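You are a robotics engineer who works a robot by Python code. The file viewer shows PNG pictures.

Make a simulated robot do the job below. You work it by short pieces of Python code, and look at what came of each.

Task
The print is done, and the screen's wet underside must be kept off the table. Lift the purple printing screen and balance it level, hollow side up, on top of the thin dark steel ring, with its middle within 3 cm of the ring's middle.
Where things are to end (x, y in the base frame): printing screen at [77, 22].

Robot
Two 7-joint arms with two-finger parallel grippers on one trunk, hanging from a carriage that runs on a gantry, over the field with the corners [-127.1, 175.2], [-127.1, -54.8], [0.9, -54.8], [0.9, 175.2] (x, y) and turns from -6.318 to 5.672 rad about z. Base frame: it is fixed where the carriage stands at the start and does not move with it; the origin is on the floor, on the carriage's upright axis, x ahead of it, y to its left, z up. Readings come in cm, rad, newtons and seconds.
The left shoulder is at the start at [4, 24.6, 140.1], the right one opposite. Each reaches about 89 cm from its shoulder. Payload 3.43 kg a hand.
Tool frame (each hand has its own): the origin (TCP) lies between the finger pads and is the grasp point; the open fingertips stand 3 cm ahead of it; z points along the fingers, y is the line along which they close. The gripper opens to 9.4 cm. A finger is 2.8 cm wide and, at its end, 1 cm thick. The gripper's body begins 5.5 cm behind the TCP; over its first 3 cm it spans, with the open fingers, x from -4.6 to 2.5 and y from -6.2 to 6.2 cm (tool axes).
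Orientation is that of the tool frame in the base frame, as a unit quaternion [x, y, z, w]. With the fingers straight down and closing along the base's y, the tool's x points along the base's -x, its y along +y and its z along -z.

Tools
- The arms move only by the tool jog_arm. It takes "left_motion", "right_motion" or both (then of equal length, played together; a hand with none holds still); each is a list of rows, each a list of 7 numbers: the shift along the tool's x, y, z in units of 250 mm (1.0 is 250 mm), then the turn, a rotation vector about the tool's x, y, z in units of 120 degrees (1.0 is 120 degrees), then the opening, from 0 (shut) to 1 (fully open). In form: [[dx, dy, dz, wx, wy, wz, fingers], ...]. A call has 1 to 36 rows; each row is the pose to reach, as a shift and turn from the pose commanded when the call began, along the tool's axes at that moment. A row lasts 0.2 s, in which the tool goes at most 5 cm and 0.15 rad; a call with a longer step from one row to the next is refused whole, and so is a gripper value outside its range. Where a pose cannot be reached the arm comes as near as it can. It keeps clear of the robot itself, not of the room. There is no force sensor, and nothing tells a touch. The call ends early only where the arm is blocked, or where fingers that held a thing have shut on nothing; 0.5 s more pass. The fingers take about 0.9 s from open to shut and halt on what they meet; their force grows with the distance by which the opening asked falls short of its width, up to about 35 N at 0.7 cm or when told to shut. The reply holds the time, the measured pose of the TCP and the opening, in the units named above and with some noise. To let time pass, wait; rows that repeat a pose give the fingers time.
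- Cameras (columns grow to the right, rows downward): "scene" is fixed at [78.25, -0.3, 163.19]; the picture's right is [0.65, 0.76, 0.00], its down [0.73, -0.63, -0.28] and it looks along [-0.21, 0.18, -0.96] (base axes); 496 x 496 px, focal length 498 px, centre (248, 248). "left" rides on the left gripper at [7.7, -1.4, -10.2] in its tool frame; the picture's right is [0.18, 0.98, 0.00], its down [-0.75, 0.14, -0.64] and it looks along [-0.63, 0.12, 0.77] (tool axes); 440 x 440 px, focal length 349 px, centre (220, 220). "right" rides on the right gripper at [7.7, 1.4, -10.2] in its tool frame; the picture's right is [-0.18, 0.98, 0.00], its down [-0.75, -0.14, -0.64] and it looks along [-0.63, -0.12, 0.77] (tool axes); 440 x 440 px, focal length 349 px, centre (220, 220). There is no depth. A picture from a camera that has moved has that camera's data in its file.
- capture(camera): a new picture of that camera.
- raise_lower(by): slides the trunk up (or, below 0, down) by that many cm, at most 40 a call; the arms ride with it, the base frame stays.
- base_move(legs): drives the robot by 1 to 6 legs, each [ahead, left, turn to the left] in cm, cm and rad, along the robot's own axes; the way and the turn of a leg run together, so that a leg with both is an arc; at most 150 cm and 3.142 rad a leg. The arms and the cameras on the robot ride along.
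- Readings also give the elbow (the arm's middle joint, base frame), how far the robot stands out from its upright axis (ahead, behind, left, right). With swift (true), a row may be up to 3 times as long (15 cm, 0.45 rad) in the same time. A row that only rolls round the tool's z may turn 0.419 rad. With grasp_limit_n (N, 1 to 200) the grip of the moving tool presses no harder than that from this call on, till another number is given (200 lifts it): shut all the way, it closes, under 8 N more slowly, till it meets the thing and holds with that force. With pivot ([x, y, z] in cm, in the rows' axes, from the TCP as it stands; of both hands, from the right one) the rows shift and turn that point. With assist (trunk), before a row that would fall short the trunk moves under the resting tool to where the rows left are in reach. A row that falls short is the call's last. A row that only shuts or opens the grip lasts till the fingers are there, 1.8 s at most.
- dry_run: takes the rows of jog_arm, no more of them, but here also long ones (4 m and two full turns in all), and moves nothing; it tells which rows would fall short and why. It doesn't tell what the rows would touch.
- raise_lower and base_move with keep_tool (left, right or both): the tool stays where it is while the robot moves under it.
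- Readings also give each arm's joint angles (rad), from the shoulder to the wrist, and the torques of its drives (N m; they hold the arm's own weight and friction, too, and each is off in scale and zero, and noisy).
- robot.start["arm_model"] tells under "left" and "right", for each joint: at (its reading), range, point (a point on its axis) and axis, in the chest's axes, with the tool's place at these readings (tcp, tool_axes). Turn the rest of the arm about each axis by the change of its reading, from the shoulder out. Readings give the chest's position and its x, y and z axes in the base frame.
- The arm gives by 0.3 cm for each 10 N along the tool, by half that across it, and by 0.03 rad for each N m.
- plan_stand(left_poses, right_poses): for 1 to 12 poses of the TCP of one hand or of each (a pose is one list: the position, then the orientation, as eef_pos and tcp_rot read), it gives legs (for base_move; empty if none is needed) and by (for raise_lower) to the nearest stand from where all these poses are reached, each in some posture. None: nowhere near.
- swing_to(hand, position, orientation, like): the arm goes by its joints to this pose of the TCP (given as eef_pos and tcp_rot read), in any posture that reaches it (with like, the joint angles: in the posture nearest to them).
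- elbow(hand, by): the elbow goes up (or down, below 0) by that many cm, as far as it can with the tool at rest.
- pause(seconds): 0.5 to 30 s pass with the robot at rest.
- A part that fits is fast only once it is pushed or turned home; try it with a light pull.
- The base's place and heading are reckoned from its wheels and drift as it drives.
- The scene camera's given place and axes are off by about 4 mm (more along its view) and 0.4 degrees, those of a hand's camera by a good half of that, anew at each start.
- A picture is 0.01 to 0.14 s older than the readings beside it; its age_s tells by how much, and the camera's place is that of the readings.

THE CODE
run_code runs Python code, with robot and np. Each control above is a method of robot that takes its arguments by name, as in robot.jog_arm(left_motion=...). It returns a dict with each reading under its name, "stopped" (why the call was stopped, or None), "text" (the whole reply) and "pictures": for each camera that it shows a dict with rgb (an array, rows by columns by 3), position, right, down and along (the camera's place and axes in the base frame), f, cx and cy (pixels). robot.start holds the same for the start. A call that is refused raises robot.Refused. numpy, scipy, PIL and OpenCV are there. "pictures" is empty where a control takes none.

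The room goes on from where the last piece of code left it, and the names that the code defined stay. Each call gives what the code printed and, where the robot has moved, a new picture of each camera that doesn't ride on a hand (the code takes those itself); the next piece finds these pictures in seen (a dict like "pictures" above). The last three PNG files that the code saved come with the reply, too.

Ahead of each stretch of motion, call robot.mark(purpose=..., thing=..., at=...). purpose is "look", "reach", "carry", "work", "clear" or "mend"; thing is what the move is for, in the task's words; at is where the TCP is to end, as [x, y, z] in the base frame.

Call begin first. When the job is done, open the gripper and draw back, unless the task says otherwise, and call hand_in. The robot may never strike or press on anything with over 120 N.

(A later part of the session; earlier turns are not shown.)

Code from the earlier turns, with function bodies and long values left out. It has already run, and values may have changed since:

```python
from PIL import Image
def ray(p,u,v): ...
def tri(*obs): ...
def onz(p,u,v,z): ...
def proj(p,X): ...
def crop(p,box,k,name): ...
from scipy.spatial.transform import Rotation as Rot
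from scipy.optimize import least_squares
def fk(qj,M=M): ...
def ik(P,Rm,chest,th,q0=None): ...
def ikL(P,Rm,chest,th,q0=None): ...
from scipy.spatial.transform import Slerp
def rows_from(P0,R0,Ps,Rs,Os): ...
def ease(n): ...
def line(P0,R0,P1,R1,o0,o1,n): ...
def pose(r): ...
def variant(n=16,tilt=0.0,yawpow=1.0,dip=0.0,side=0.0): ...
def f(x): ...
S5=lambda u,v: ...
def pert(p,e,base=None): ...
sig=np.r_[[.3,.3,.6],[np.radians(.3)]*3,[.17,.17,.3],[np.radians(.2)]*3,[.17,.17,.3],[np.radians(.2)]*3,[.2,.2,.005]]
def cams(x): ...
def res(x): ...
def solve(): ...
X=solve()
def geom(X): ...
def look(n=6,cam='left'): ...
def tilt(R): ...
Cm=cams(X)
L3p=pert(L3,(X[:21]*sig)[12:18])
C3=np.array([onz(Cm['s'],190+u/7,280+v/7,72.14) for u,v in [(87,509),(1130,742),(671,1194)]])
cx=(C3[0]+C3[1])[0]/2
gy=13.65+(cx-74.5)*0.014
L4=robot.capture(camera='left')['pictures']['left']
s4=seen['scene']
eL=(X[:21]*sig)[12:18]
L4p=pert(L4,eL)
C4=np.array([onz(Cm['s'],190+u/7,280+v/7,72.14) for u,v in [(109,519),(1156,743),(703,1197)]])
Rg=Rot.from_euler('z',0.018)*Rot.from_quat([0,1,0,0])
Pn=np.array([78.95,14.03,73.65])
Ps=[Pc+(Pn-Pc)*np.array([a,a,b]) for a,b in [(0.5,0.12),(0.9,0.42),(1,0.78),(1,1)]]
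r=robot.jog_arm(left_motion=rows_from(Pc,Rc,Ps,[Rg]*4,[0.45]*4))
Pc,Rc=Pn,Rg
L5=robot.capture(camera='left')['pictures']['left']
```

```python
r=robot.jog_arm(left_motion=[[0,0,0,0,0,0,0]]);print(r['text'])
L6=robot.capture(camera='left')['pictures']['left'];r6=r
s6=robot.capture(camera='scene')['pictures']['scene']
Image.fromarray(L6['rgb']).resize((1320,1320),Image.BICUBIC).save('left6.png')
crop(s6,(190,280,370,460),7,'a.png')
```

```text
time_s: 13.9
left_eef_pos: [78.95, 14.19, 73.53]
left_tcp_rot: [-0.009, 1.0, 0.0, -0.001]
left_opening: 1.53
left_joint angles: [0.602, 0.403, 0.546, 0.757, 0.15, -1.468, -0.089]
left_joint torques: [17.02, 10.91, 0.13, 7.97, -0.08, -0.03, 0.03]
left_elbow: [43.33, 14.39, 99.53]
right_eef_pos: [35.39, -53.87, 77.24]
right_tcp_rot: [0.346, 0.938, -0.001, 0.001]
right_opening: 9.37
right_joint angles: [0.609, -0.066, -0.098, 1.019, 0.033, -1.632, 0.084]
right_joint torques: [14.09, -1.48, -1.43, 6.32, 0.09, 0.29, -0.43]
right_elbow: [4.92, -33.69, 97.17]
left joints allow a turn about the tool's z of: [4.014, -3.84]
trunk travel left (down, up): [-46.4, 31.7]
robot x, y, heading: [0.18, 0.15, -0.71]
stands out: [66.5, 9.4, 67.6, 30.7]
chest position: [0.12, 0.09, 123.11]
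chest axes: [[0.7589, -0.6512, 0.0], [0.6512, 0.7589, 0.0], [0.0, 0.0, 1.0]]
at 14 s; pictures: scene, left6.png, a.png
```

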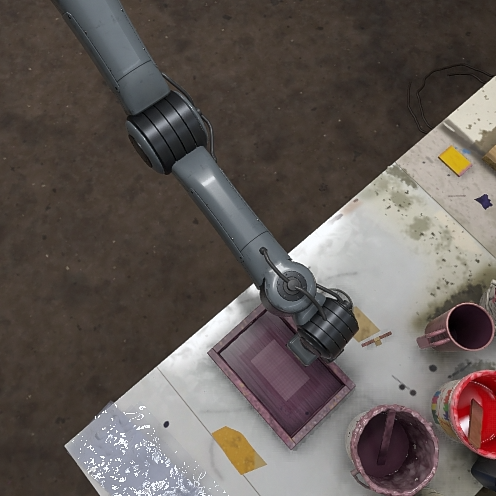

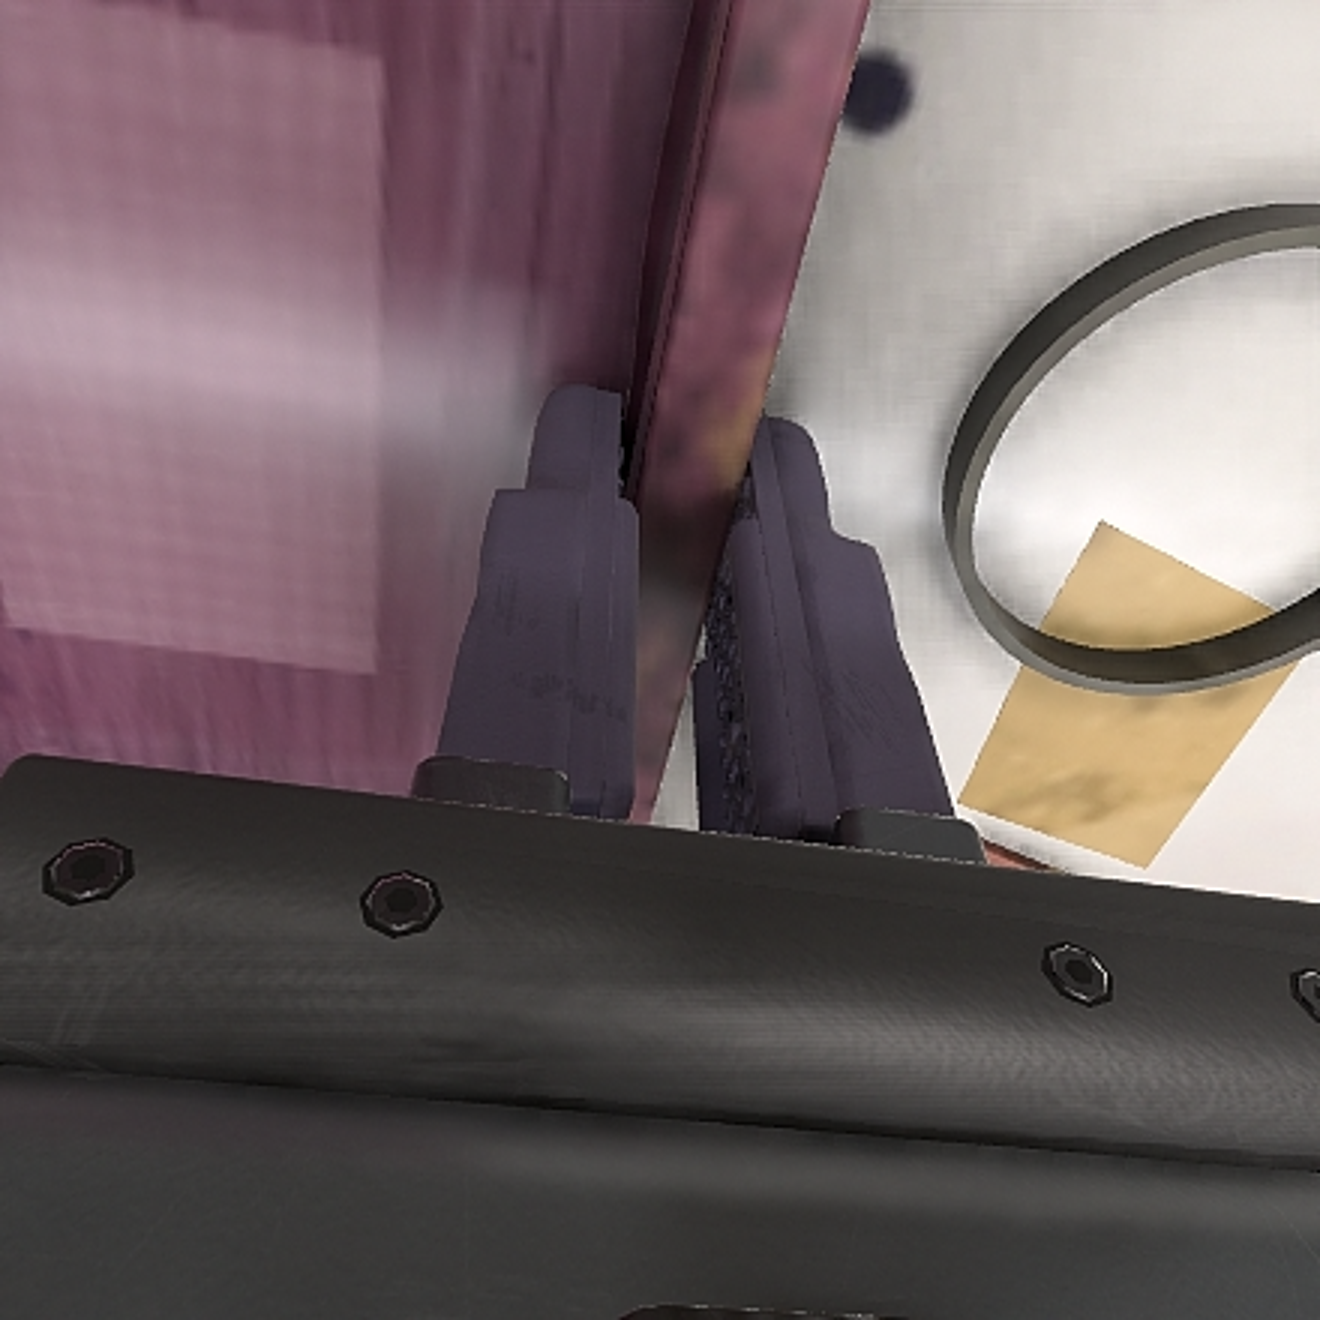

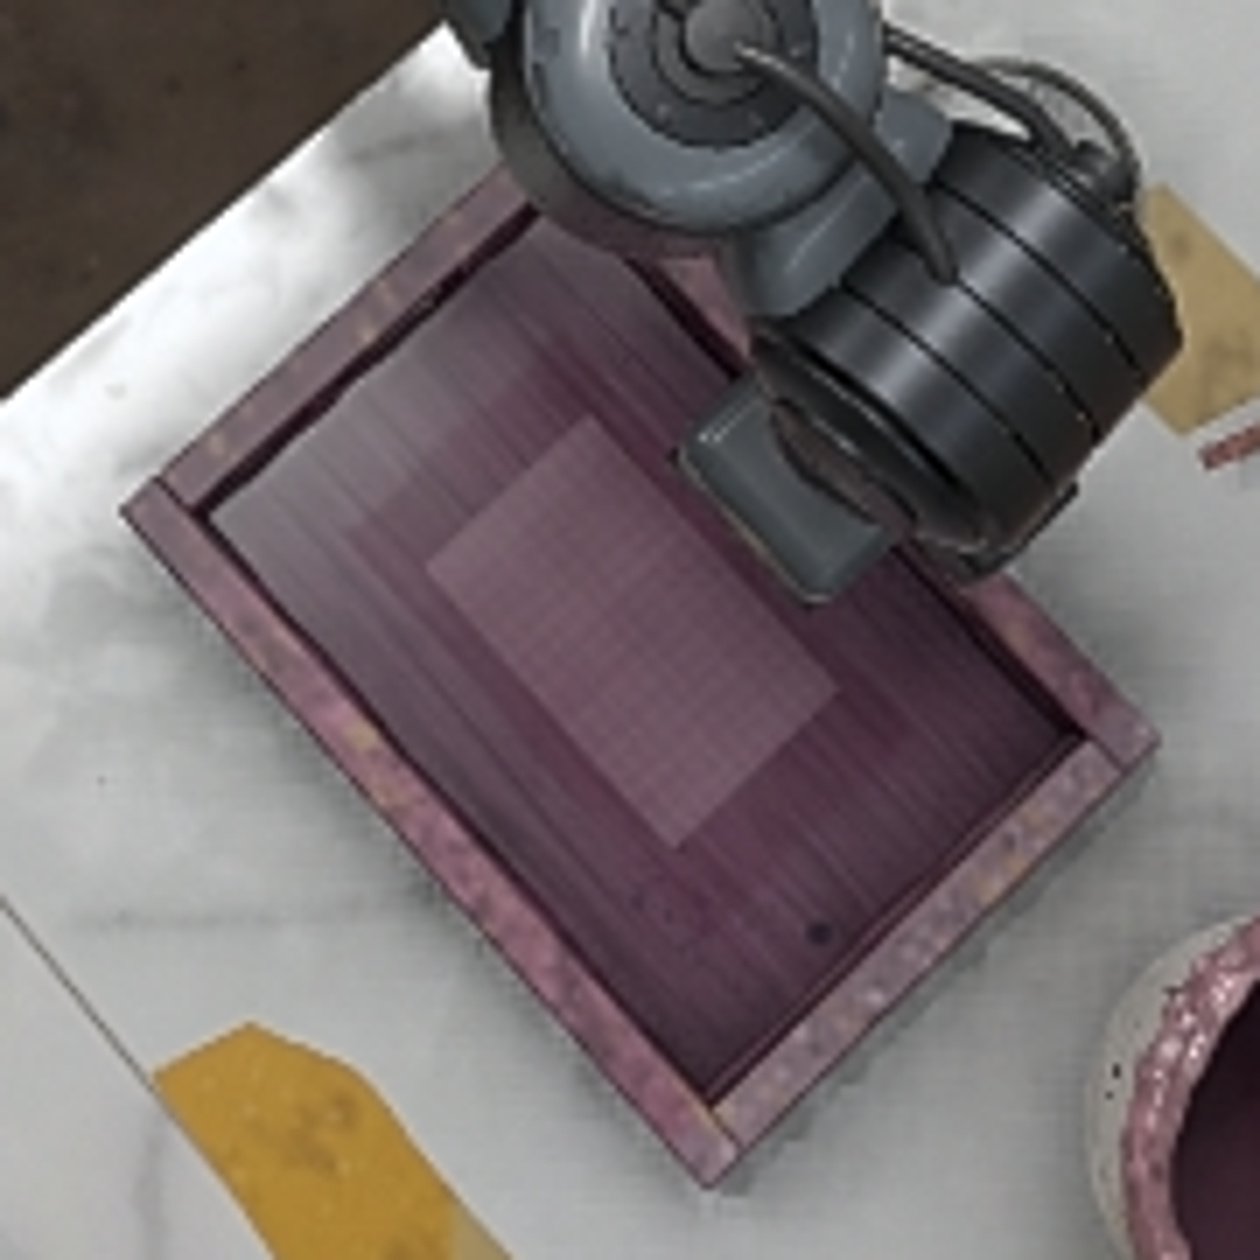

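```python
C6=np.array([onz(Cm['s'],190+u/7,280+v/7,72.14) for u,v in [(117,510),(1163,738),(709,1192)]]);c6=(C6[0]+C6[1])/2;print(C6.round(2),c6.round(2))
Pg=Pc.copy()
shift=np.array([77.15-c6[0],21.95-c6[1],0.93]);Pend=Pg+shift;print(Pend)
print(robot.dry_run(left_motion=rows_from(Pc,Rc,[Pg+[0,0,4.5],Pend+[0,0,3.5],Pend+[0,0,-0.3]],[Rc]*3,[0]*3))['text'])
robot.mark(purpose="carry",thing="purple printing screen",at=Pend.tolist())
Pn=Pg+[-0.1,0.8,4.5]
Ps=[Pg+np.array(d) for d in [(0,0,0.5),(0,0,1.6),(0,0.1,2.9),(-0.05,0.4,4.0),(-0.1,0.8,4.5)]]
r=robot.jog_arm(left_motion=rows_from(Pc,Rc,Ps,[Rc]*5,[0]*5));print(r['text'])
Pc=Pn
L7=robot.capture(camera='left')['pictures']['left'];r7=r
s7=robot.capture(camera='scene')['pictures']['scene']
Image.fromarray(L7['rgb']).resize((1320,1320),Image.BICUBIC).save('left7.png')
crop(s7,(190,280,370,460),7,'a.png')
```

```text
[[68.12 -1.24 72.14]
 [89.78 15.08 72.14]
 [90.14 -0.76 72.14]] [78.95  6.92 72.14]
[77.15374469 29.06157851 74.58      ]
every row is in reach
time_s: 15.3
left_eef_pos: [78.82, 14.77, 77.93]
left_tcp_rot: [-0.008, 1.0, 0.002, -0.001]
left_opening: 1.29
left_joint angles: [0.565, 0.405, 0.536, 0.925, 0.166, -1.611, -0.099]
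left_joint torques: [17.64, 12.29, 0.34, 8.5, -0.07, -0.1, 0.14]
left_elbow: [42.85, 15.18, 99.0]
right_eef_pos: [35.38, -53.86, 77.23]
right_tcp_rot: [0.346, 0.938, -0.001, 0.001]
right_opening: 9.37
right_joint angles: [0.609, -0.066, -0.098, 1.019, 0.033, -1.632, 0.084]
right_joint torques: [13.96, -1.35, -1.5, 6.61, 0.08, 0.31, -0.44]
right_elbow: [4.92, -33.69, 97.17]
left joints allow a turn about the tool's z of: [4.363, -4.363]
trunk travel left (down, up): [-46.4, 31.7]
robot x, y, heading: [0.18, 0.15, -0.71]
stands out: [66.5, 9.4, 68.0, 30.7]
chest position: [0.11, 0.1, 123.1]
chest axes: [[0.7589, -0.6512, -0.0001], [0.6512, 0.7589, 0.0], [0.0001, -0.0001, 1.0]]
at 15 s; pictures: scene, left7.png, a.png
```

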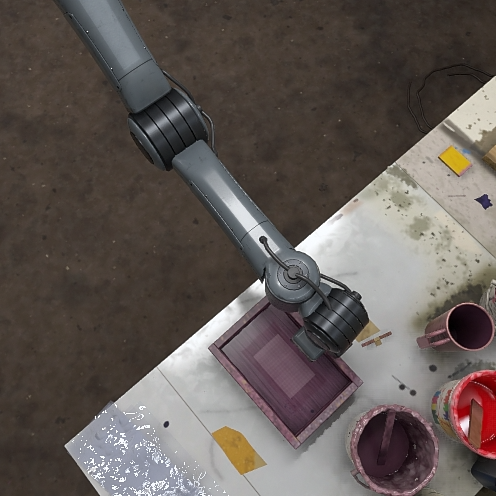

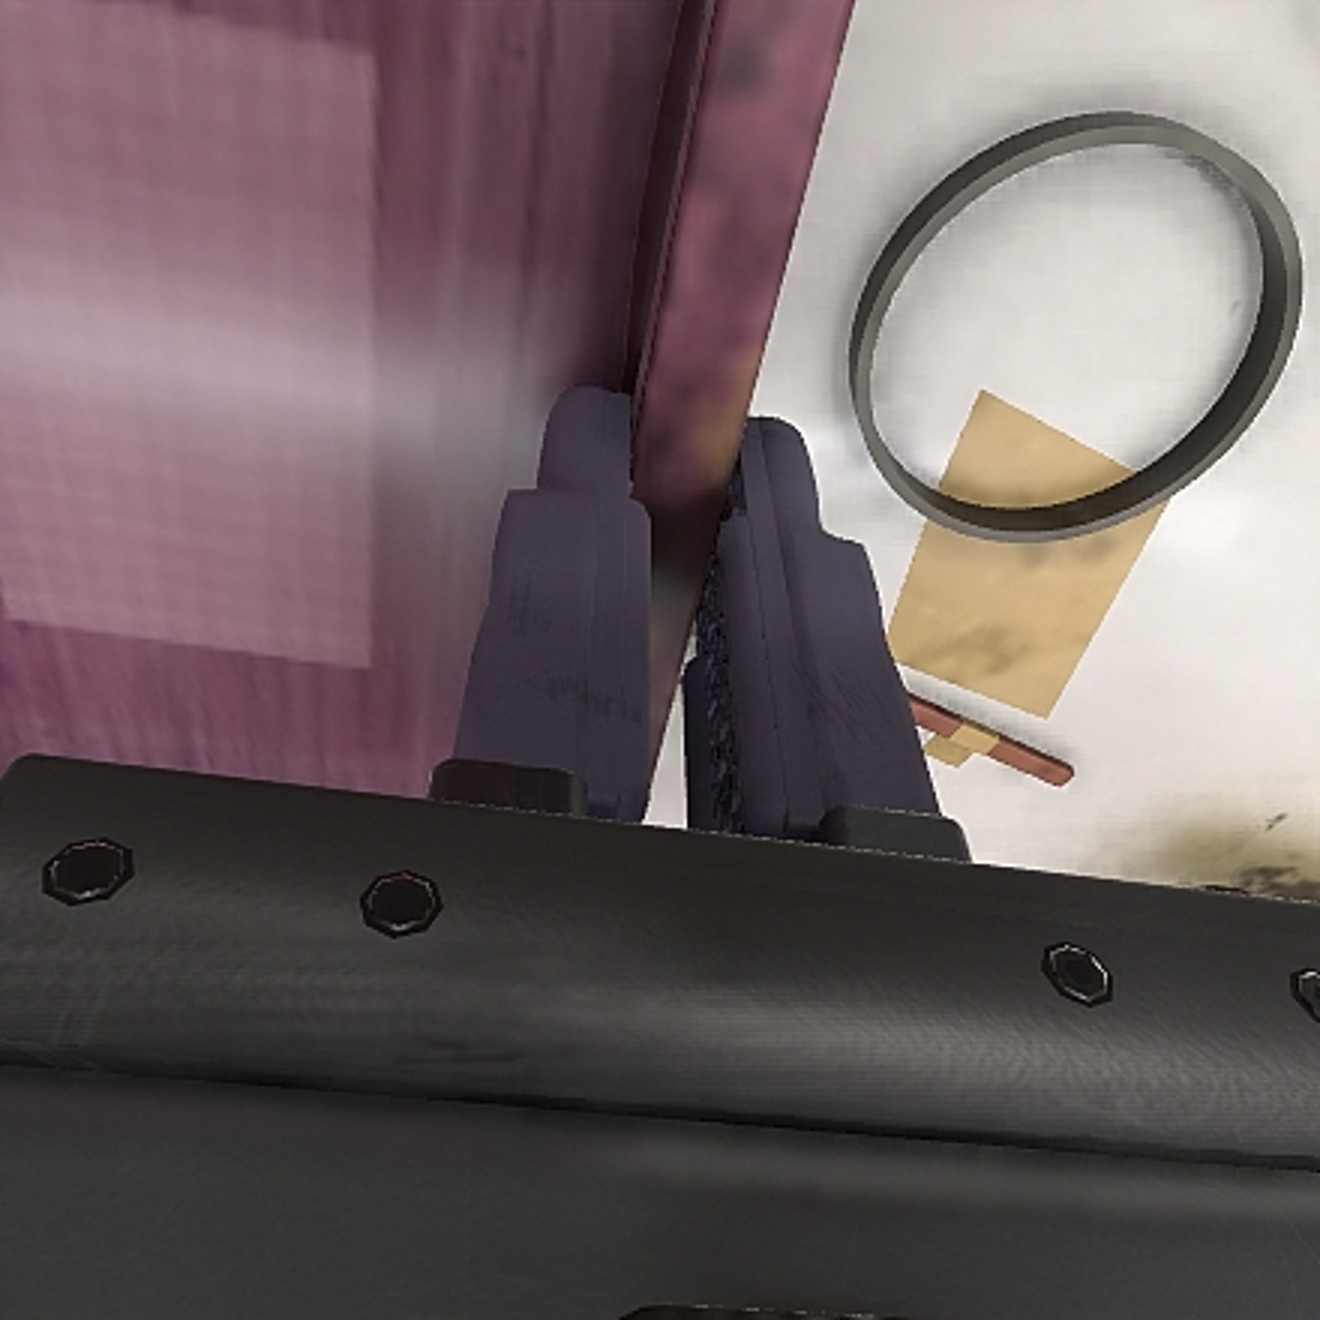

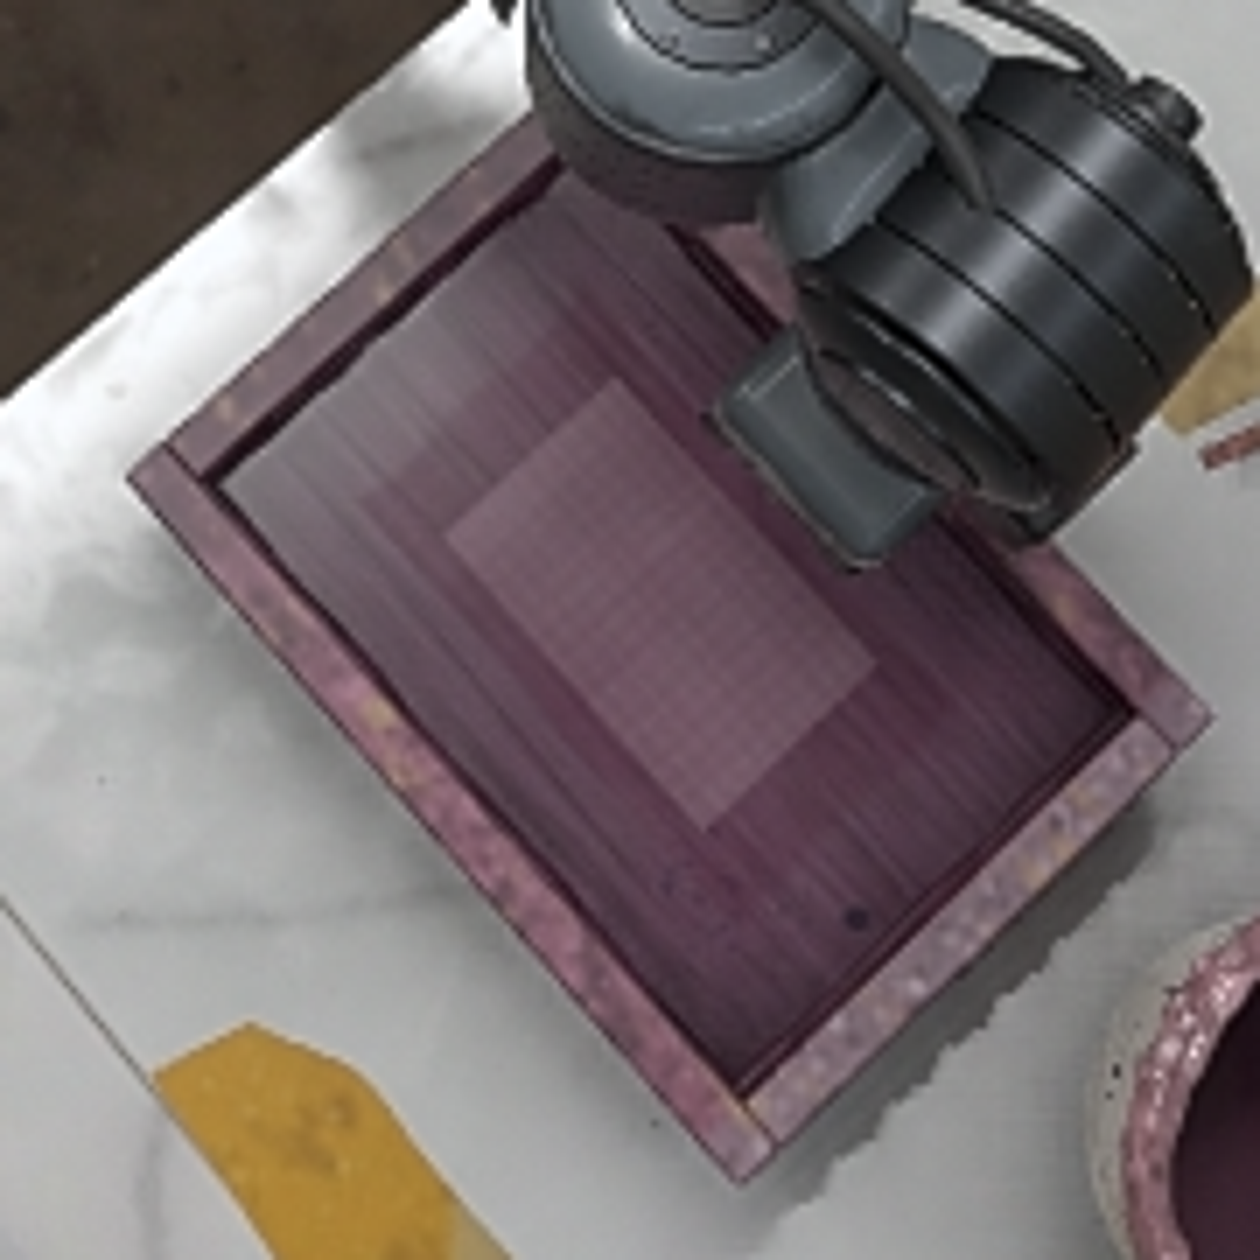

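```python
import cv2
from scipy.ndimage import map_coordinates, gaussian_filter
eS=(X[:21]*sig)[0:6];eB=(X[:21]*sig)[18:21]
A7=lambda u,v:(190+u/7,280+v/7)
# model points from the resting screen (pictures 6), observed in pictures 7
L6p=pert(L6,eL);L7p=pert(L7,eL)
mp=[((117,510),(125,478),72.14),((1163,738),(1216,714),72.14),((709,1192),(743,1188),72.14),((424,568),(441,535),70.17),((590,413),(616,376),70.17),((841,687),(880,662),70.17),((675,850),(705,832),70.17),((820,933),(856,918),70.17)]
hp=[((383,57),(373,52),70.17),((376,674),(370,668),70.17),((10,624),(9,617),70.17),((752,68),(740,62),72.14)]
G=np.array([78.95,14.19,71.3])
def f(x):
    R=Rot.from_rotvec(x[3:]);out=[]
    for a,b,z in mp: out+=list((proj(Cm['s'],R.apply(onz(Cm['s'],*A7(*a),z)-G)+G+x[:3])-A7(*b))/0.3)
    for a,b,z in hp: out+=list((proj(L7p,R.apply(onz(L6p,a[0]/3,a[1]/3,z)-G)+G+x[:3])-np.array(b)/3)/1.0)
    return out
o=least_squares(f,np.zeros(6));print(o.x.round(3),np.round(o.fun,1),np.sqrt(np.diag(np.linalg.inv(o.jac.T@o.jac))).round(3))
for z in (75.5,76,76.5): print(z,np.linalg.norm(onz(Cm['s'],*A7(125,478),z)-onz(Cm['s'],*A7(743,1188),z)),np.linalg.norm(C6[0]-C6[2]))
print('tape',onz(L7p,982/3,389/3,69.96).round(2),tri((L7p,982/3,389/3),(L6p,1101/3,519/3),(Cm['L2'],1040/3,528.5/3)))
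crop(L7,(275,28,440,193),8,'a.png');crop(L7,(295,220,365,270),14,'b.png')
```

```text
[ 5.00e-03  6.99e-01  4.42e+00  2.00e-02  2.30e-02 -2.00e-03] [-0.2 -0.5  1.6  1.4  0.3  0.7  2.2  0.6  1.6 -0.8  0.7 -0.4  1.3 -0.5
  1.4 -0.2 -1.2 -2.1 -0.6 -1.1 -2.  -1.9 -0.1 -0.1] [0.018 0.015 0.093 0.011 0.008 0.002]
75.5 22.15113054688225 22.0338084701566
76 22.02508852930224 22.0338084701566
76.5 21.89904651172222 22.0338084701566
tape [78.39 21.02 69.96] (array([78.56, 21.22, 69.46]), [0.02, 0.07, 0.05])
at 15 s; pictures: a.png, b.png
```

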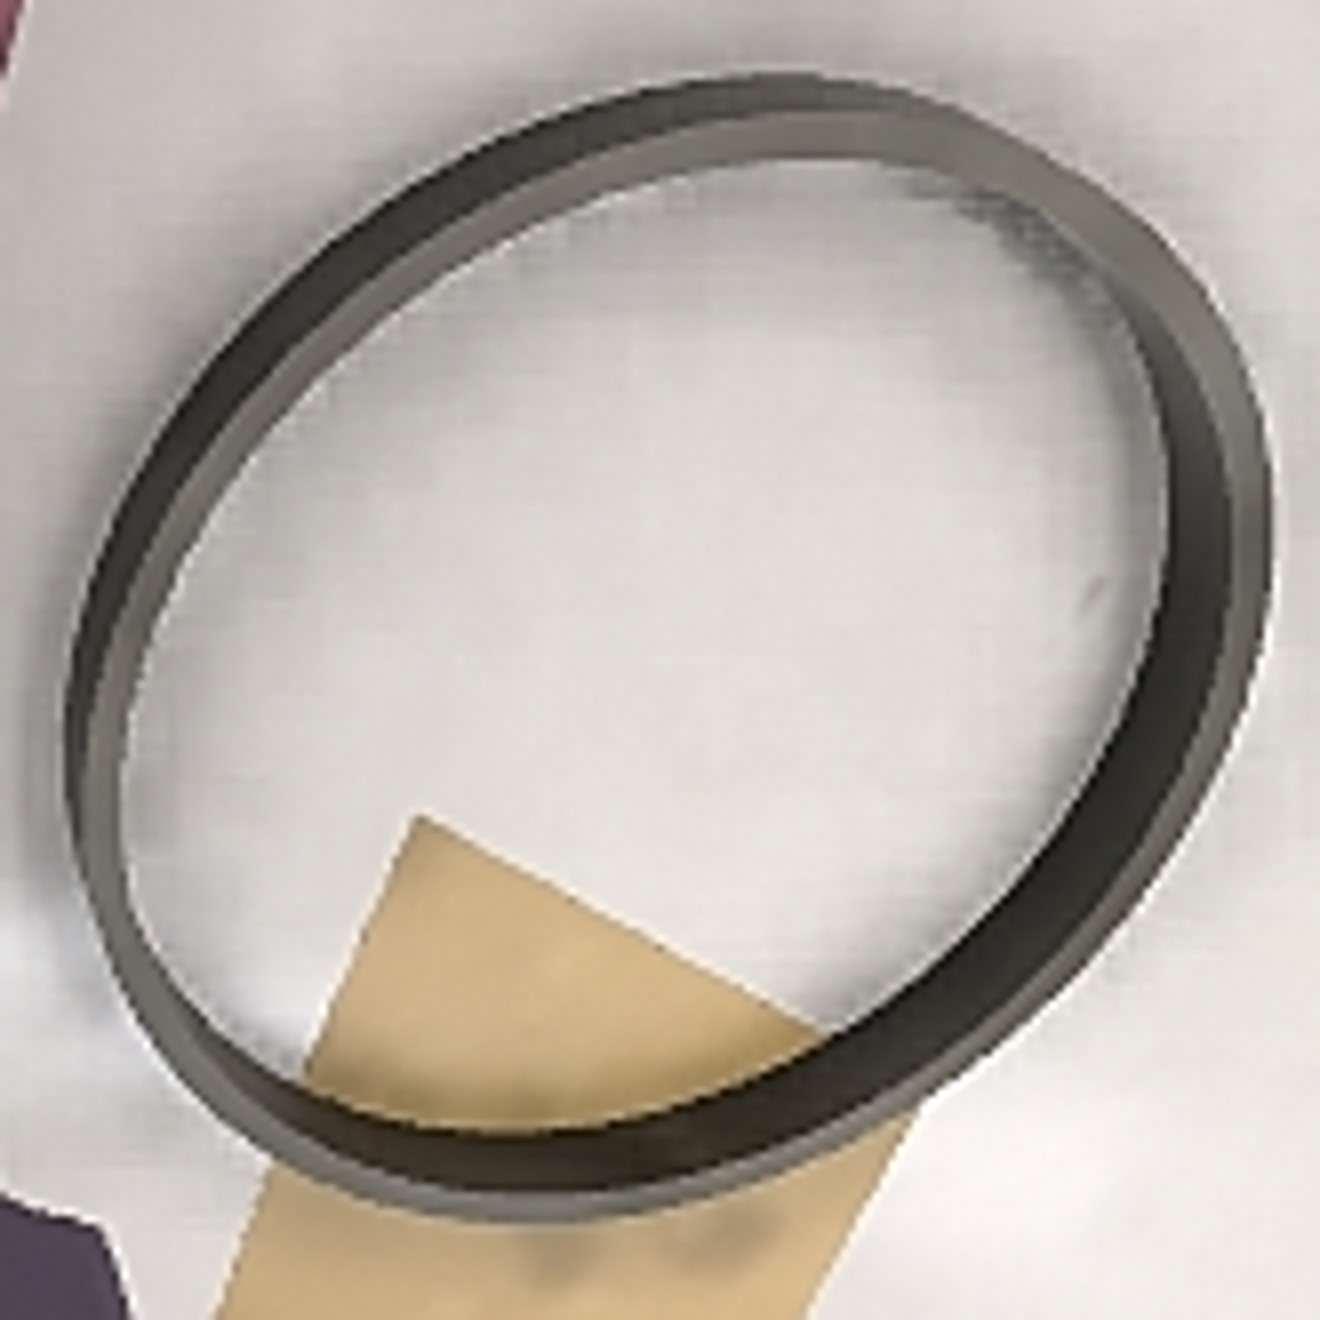

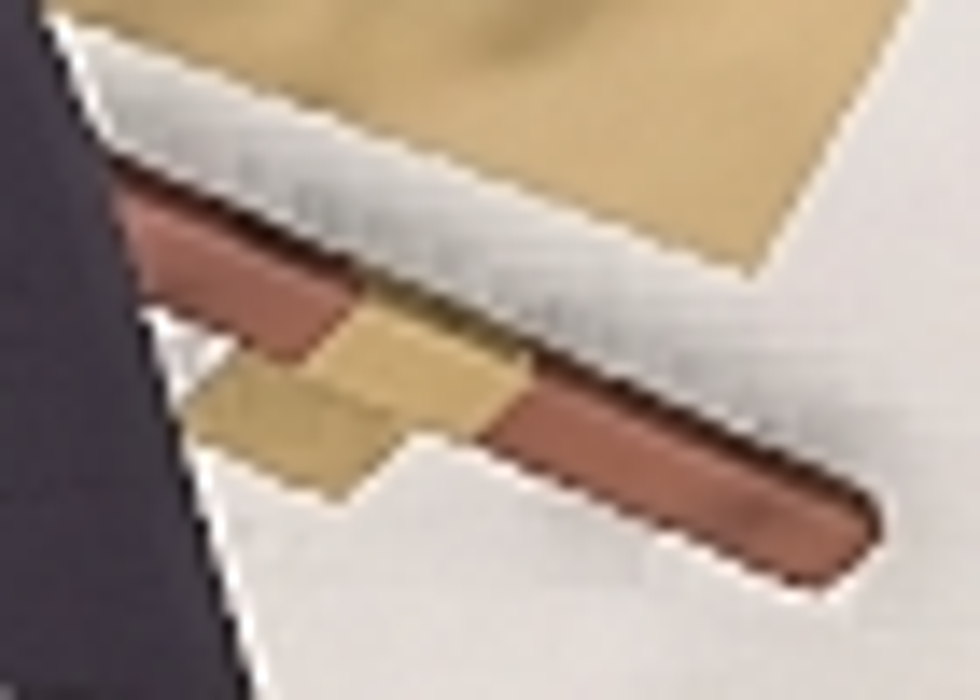

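```python
Pend=np.array([77.22,29.22,74.52]);Rend=Rot.from_euler('x',-0.02)*Rc
robot.mark(purpose="carry",thing="purple printing screen",at=Pend.tolist())
Pn=Pend+[0,0,1.2]
n=10;e=ease(n);sl=Slerp([0,1],Rot.concatenate([Rc,Rend]))
zs=[78.35,78.45,78.5,78.45,78.3,78.05,77.6,77.0,76.25,Pn[2]]
Ps=[np.r_[(Pc+(Pn-Pc)*k)[:2],z] for k,z in zip(e,zs)]
rows=rows_from(Pc,Rc,Ps,[sl(min(k,1)) for k in e],[0]*n)
d=robot.dry_run(left_motion=rows+rows_from(Pc,Rc,[Pend],[Rend],[0]))['text'];print(d)
if 'every row' in d:
    r=robot.jog_arm(left_motion=rows);print(r['text'])
    Pc,Rc=Pn,Rend
    L8=robot.capture(camera='left')['pictures']['left'];r8=r
    s8=robot.capture(camera='scene')['pictures']['scene']
    Image.fromarray(L8['rgb']).resize((1320,1320),Image.BICUBIC).save('left8.png')
    crop(s8,(250,225,430,405),7,'a.png')
```

```text
every row is in reach
time_s: 17.7
left_eef_pos: [77.18, 29.26, 75.62]
left_tcp_rot: [-0.011, 1.0, -0.007, 0.0]
left_opening: 1.29
left_joint angles: [0.456, 0.52, 0.819, 0.867, 0.072, -1.548, -0.274]
left_joint torques: [12.77, 15.79, 0.08, 9.13, 0.02, -0.22, 0.12]
left_elbow: [42.07, 20.88, 98.67]
right_eef_pos: [35.38, -53.87, 77.23]
right_tcp_rot: [0.346, 0.938, -0.001, 0.001]
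right_opening: 9.37
right_joint angles: [0.609, -0.066, -0.098, 1.019, 0.033, -1.632, 0.084]
right_joint torques: [14.14, -1.01, -1.56, 6.48, 0.07, 0.32, -0.44]
right_elbow: [4.92, -33.69, 97.17]
left joints allow a turn about the tool's z of: [3.84, -4.363]
trunk travel left (down, up): [-46.4, 31.7]
robot x, y, heading: [0.18, 0.15, -0.71]
stands out: [66.5, 9.4, 78.1, 30.7]
chest position: [0.11, 0.09, 123.1]
chest axes: [[0.7589, -0.6512, -0.0001], [0.6512, 0.7589, -0.0001], [0.0001, 0.0, 1.0]]
at 18 s; pictures: scene, left8.png, a.png
```

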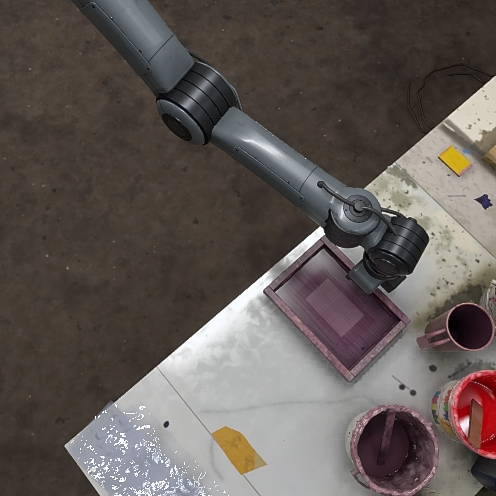

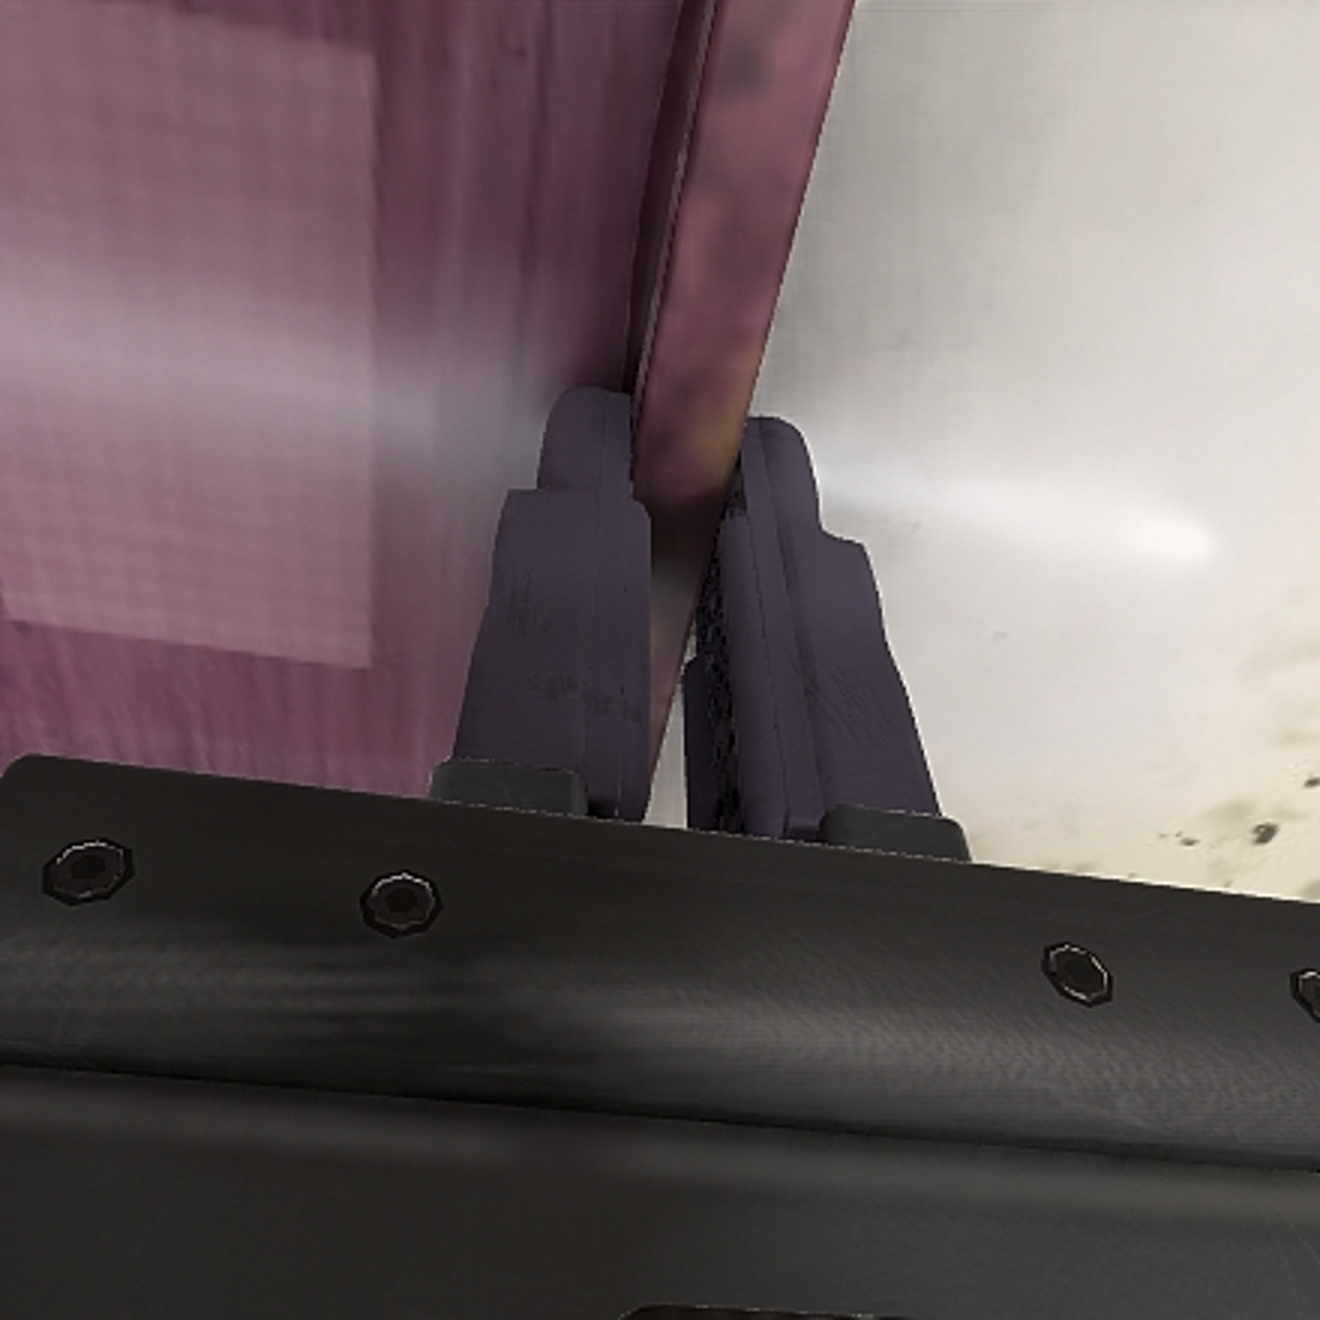

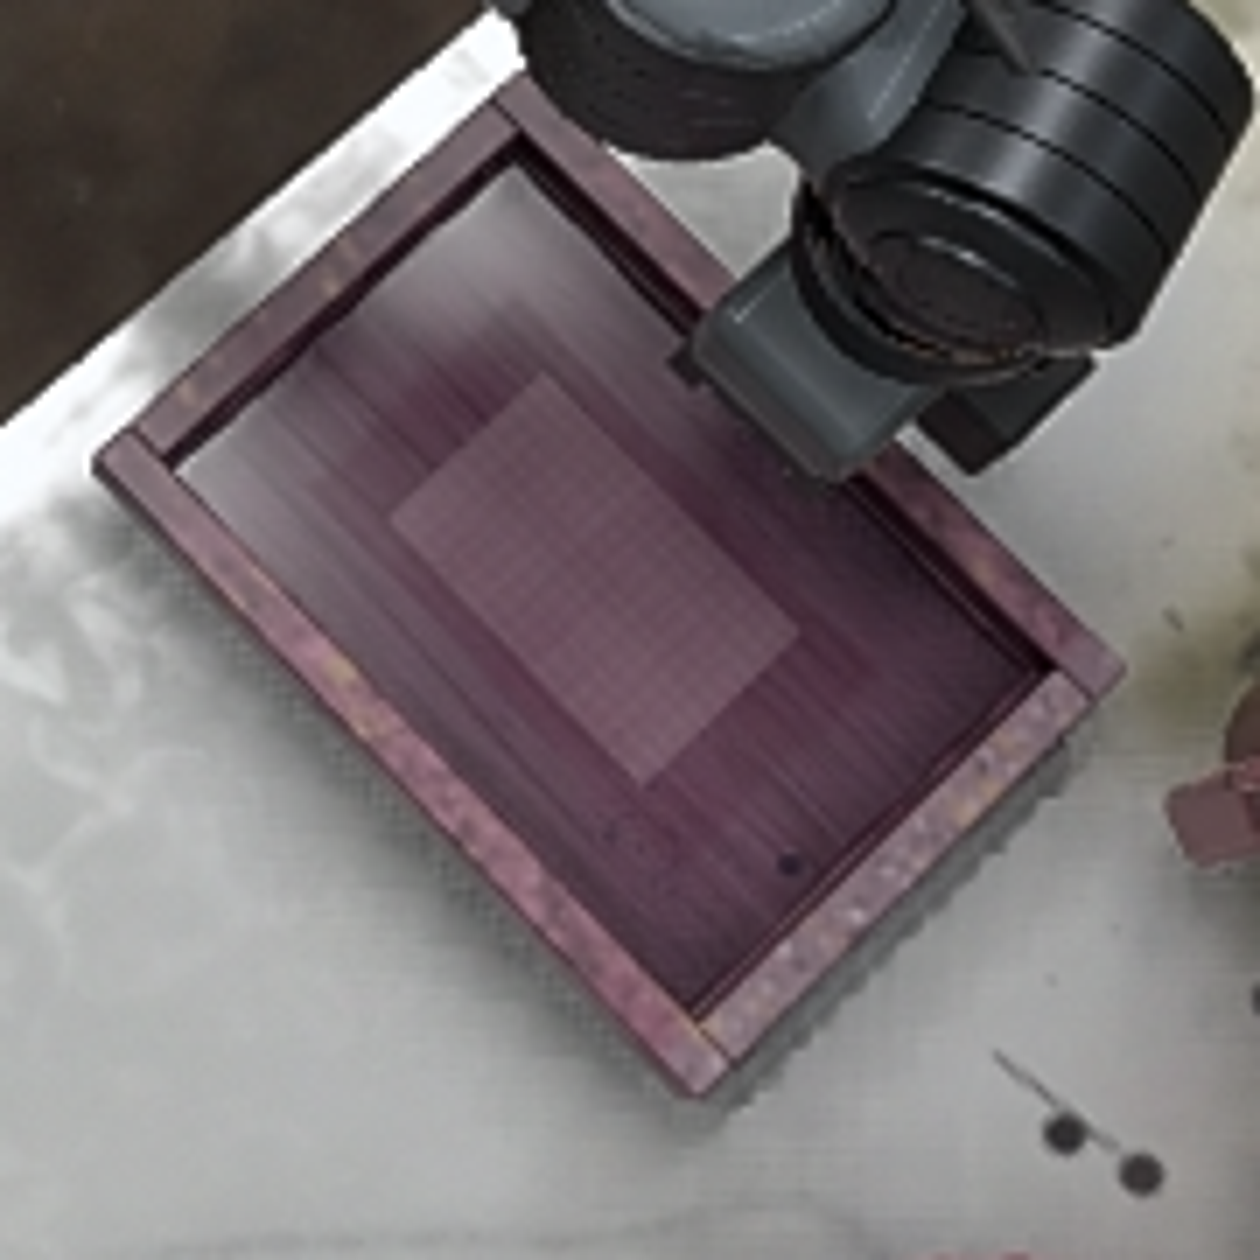

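```python
B7=lambda u,v:(250+u/7,225+v/7)
C8=np.array([onz(Cm['s'],*B7(u,v),74.2) for u,v in [(98,456),(1130,666),(703,1096)]]);c8=(C8[0]+C8[1])/2;print(C8.round(2),c8.round(2))
rc=np.mean([onz(Cm['s'],300+u/14,275+v/14,70.43) for u,v in [(192,465),(460,203),(728,470),(465,743)]],0);print('ring',rc.round(2))
if np.linalg.norm((c8-rc)[:2])<0.6:
    Pn=Pend+[0,0,-0.05]
    r=robot.jog_arm(left_motion=line(Pc,Rc,Pn,Rc,0,0,4));print(r['text'])
    Pc=Pn
    L9=robot.capture(camera='left')['pictures']['left'];r9=r
    Image.fromarray(L9['rgb']).resize((1320,1320),Image.BICUBIC).save('left9.png')
```

```text
[[66.56 13.81 74.2 ]
 [87.96 30.1  74.2 ]
 [88.41 14.44 74.2 ]] [77.26 21.96 74.2 ]
ring [77.18 21.85 70.43]
time_s: 18.8
left_eef_pos: [77.17, 29.34, 74.51]
left_tcp_rot: [-0.011, 1.0, -0.009, 0.0]
left_opening: 1.29
left_joint angles: [0.461, 0.522, 0.82, 0.831, 0.068, -1.515, -0.274]
left_joint torques: [11.77, 14.05, 0.17, 8.12, -0.06, -0.13, 0.17]
left_elbow: [42.29, 20.95, 98.85]
right_eef_pos: [35.42, -53.83, 77.23]
right_tcp_rot: [0.346, 0.938, -0.001, 0.001]
right_opening: 9.37
right_joint angles: [0.609, -0.066, -0.098, 1.019, 0.033, -1.632, 0.084]
right_joint torques: [14.08, -1.64, -1.49, 6.36, 0.1, 0.33, -0.44]
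right_elbow: [4.92, -33.69, 97.17]
left joints allow a turn about the tool's z of: [3.84, -4.363]
trunk travel left (down, up): [-46.4, 31.7]
robot x, y, heading: [0.18, 0.15, -0.71]
stands out: [66.5, 9.4, 78.1, 30.7]
chest position: [0.14, 0.12, 123.11]
chest axes: [[0.759, -0.6511, 0.0], [0.6511, 0.759, 0.0003], [-0.0002, -0.0002, 1.0]]
at 19 s; pictures: scene, left9.png
```

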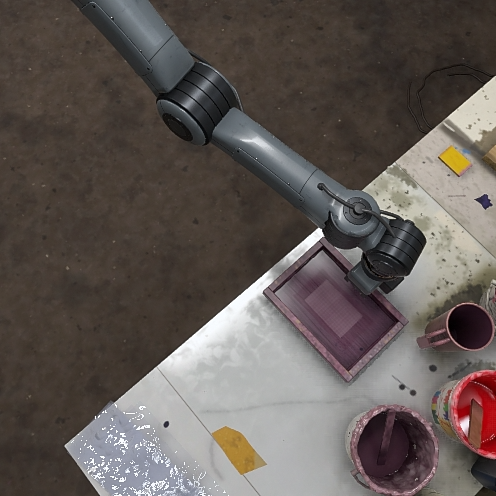

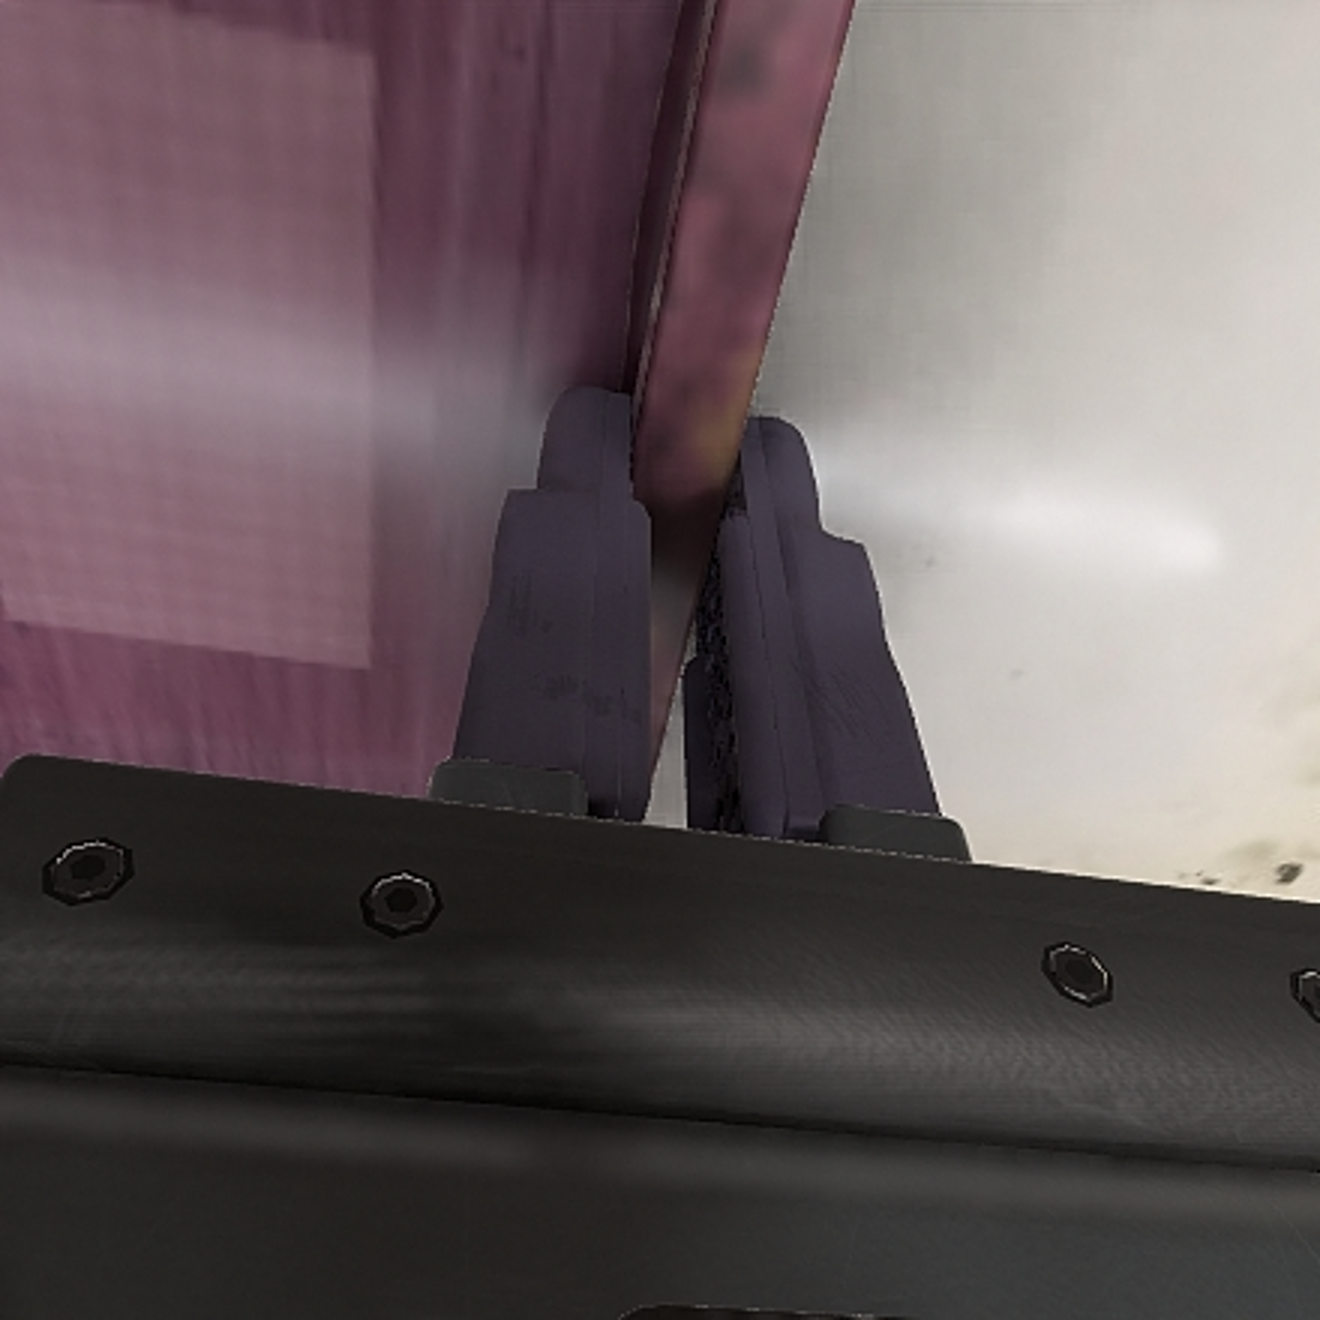

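```python
Pn=Pc+np.array([-9,3,11.0])
robot.mark(purpose="clear",thing="purple printing screen",at=Pn.tolist())
Ps=[Pc+np.array(d) for d in [(0,0,0.6),(0,0,2.0),(0,0,4.0),(-1.0,0.3,6.3),(-3.2,1.1,8.4),(-6,2,9.9),(-8.1,2.7,10.7),(-9,3,11)]]
rows=rows_from(Pc,Rc,Ps,[Rc]*8,[0.42]*8)
d=robot.dry_run(left_motion=rows)['text'];print(d)
r=robot.jog_arm(left_motion=[[0,0,0,0,0,0,0.42]]);print(r['left_opening'],r['left_eef_pos'],r['stopped'])
L10=robot.capture(camera='left')['pictures']['left'];r10=r
Image.fromarray(L10['rgb']).resize((1320,1320),Image.BICUBIC).save('left10.png')
if r['left_opening']>3 and 'every row' in d:
    r=robot.jog_arm(left_motion=rows);print(r['text']);Pc=Pn
    L11=robot.capture(camera='left')['pictures']['left'];r11=r
    s11=robot.capture(camera='scene')['pictures']['scene']
    Image.fromarray(L11['rgb']).resize((1320,1320),Image.BICUBIC).save('left11.png')
    crop(s11,(250,225,430,405),7,'a.png')
```

```text
every row is in reach
3.96 [77.14, 29.28, 74.53] None
time_s: 24.4
left_eef_pos: [68.2, 32.33, 85.56]
left_tcp_rot: [-0.011, 1.0, -0.011, -0.003]
left_opening: 3.97
left_joint angles: [1.365, 0.429, 1.742, 1.262, 1.454, -0.161, -2.539]
left_joint torques: [14.63, 3.6, -8.27, 0.49, 0.13, -0.07, 0.11]
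left_elbow: [51.98, 10.12, 116.76]
right_eef_pos: [35.24, -54.02, 77.33]
right_tcp_rot: [0.346, 0.938, -0.001, 0.001]
right_opening: 9.37
right_joint angles: [0.609, -0.066, -0.099, 1.021, 0.035, -1.634, 0.086]
right_joint torques: [14.21, -1.35, -1.41, 6.5, 0.08, 0.3, -0.44]
right_elbow: [5.23, -33.91, 96.9]
left joints allow a turn about the tool's z of: [0.349, -6.283]
trunk travel left (down, up): [-46.4, 31.7]
robot x, y, heading: [0.18, 0.15, -0.71]
stands out: [66.5, 9.4, 74.5, 30.7]
chest position: [0.05, 0.06, 123.06]
chest axes: [[0.7589, -0.6512, -0.0001], [0.6512, 0.7589, 0.0001], [0.0, -0.0001, 1.0]]
at 24 s; pictures: scene, left10.png, left11.png, a.png
```

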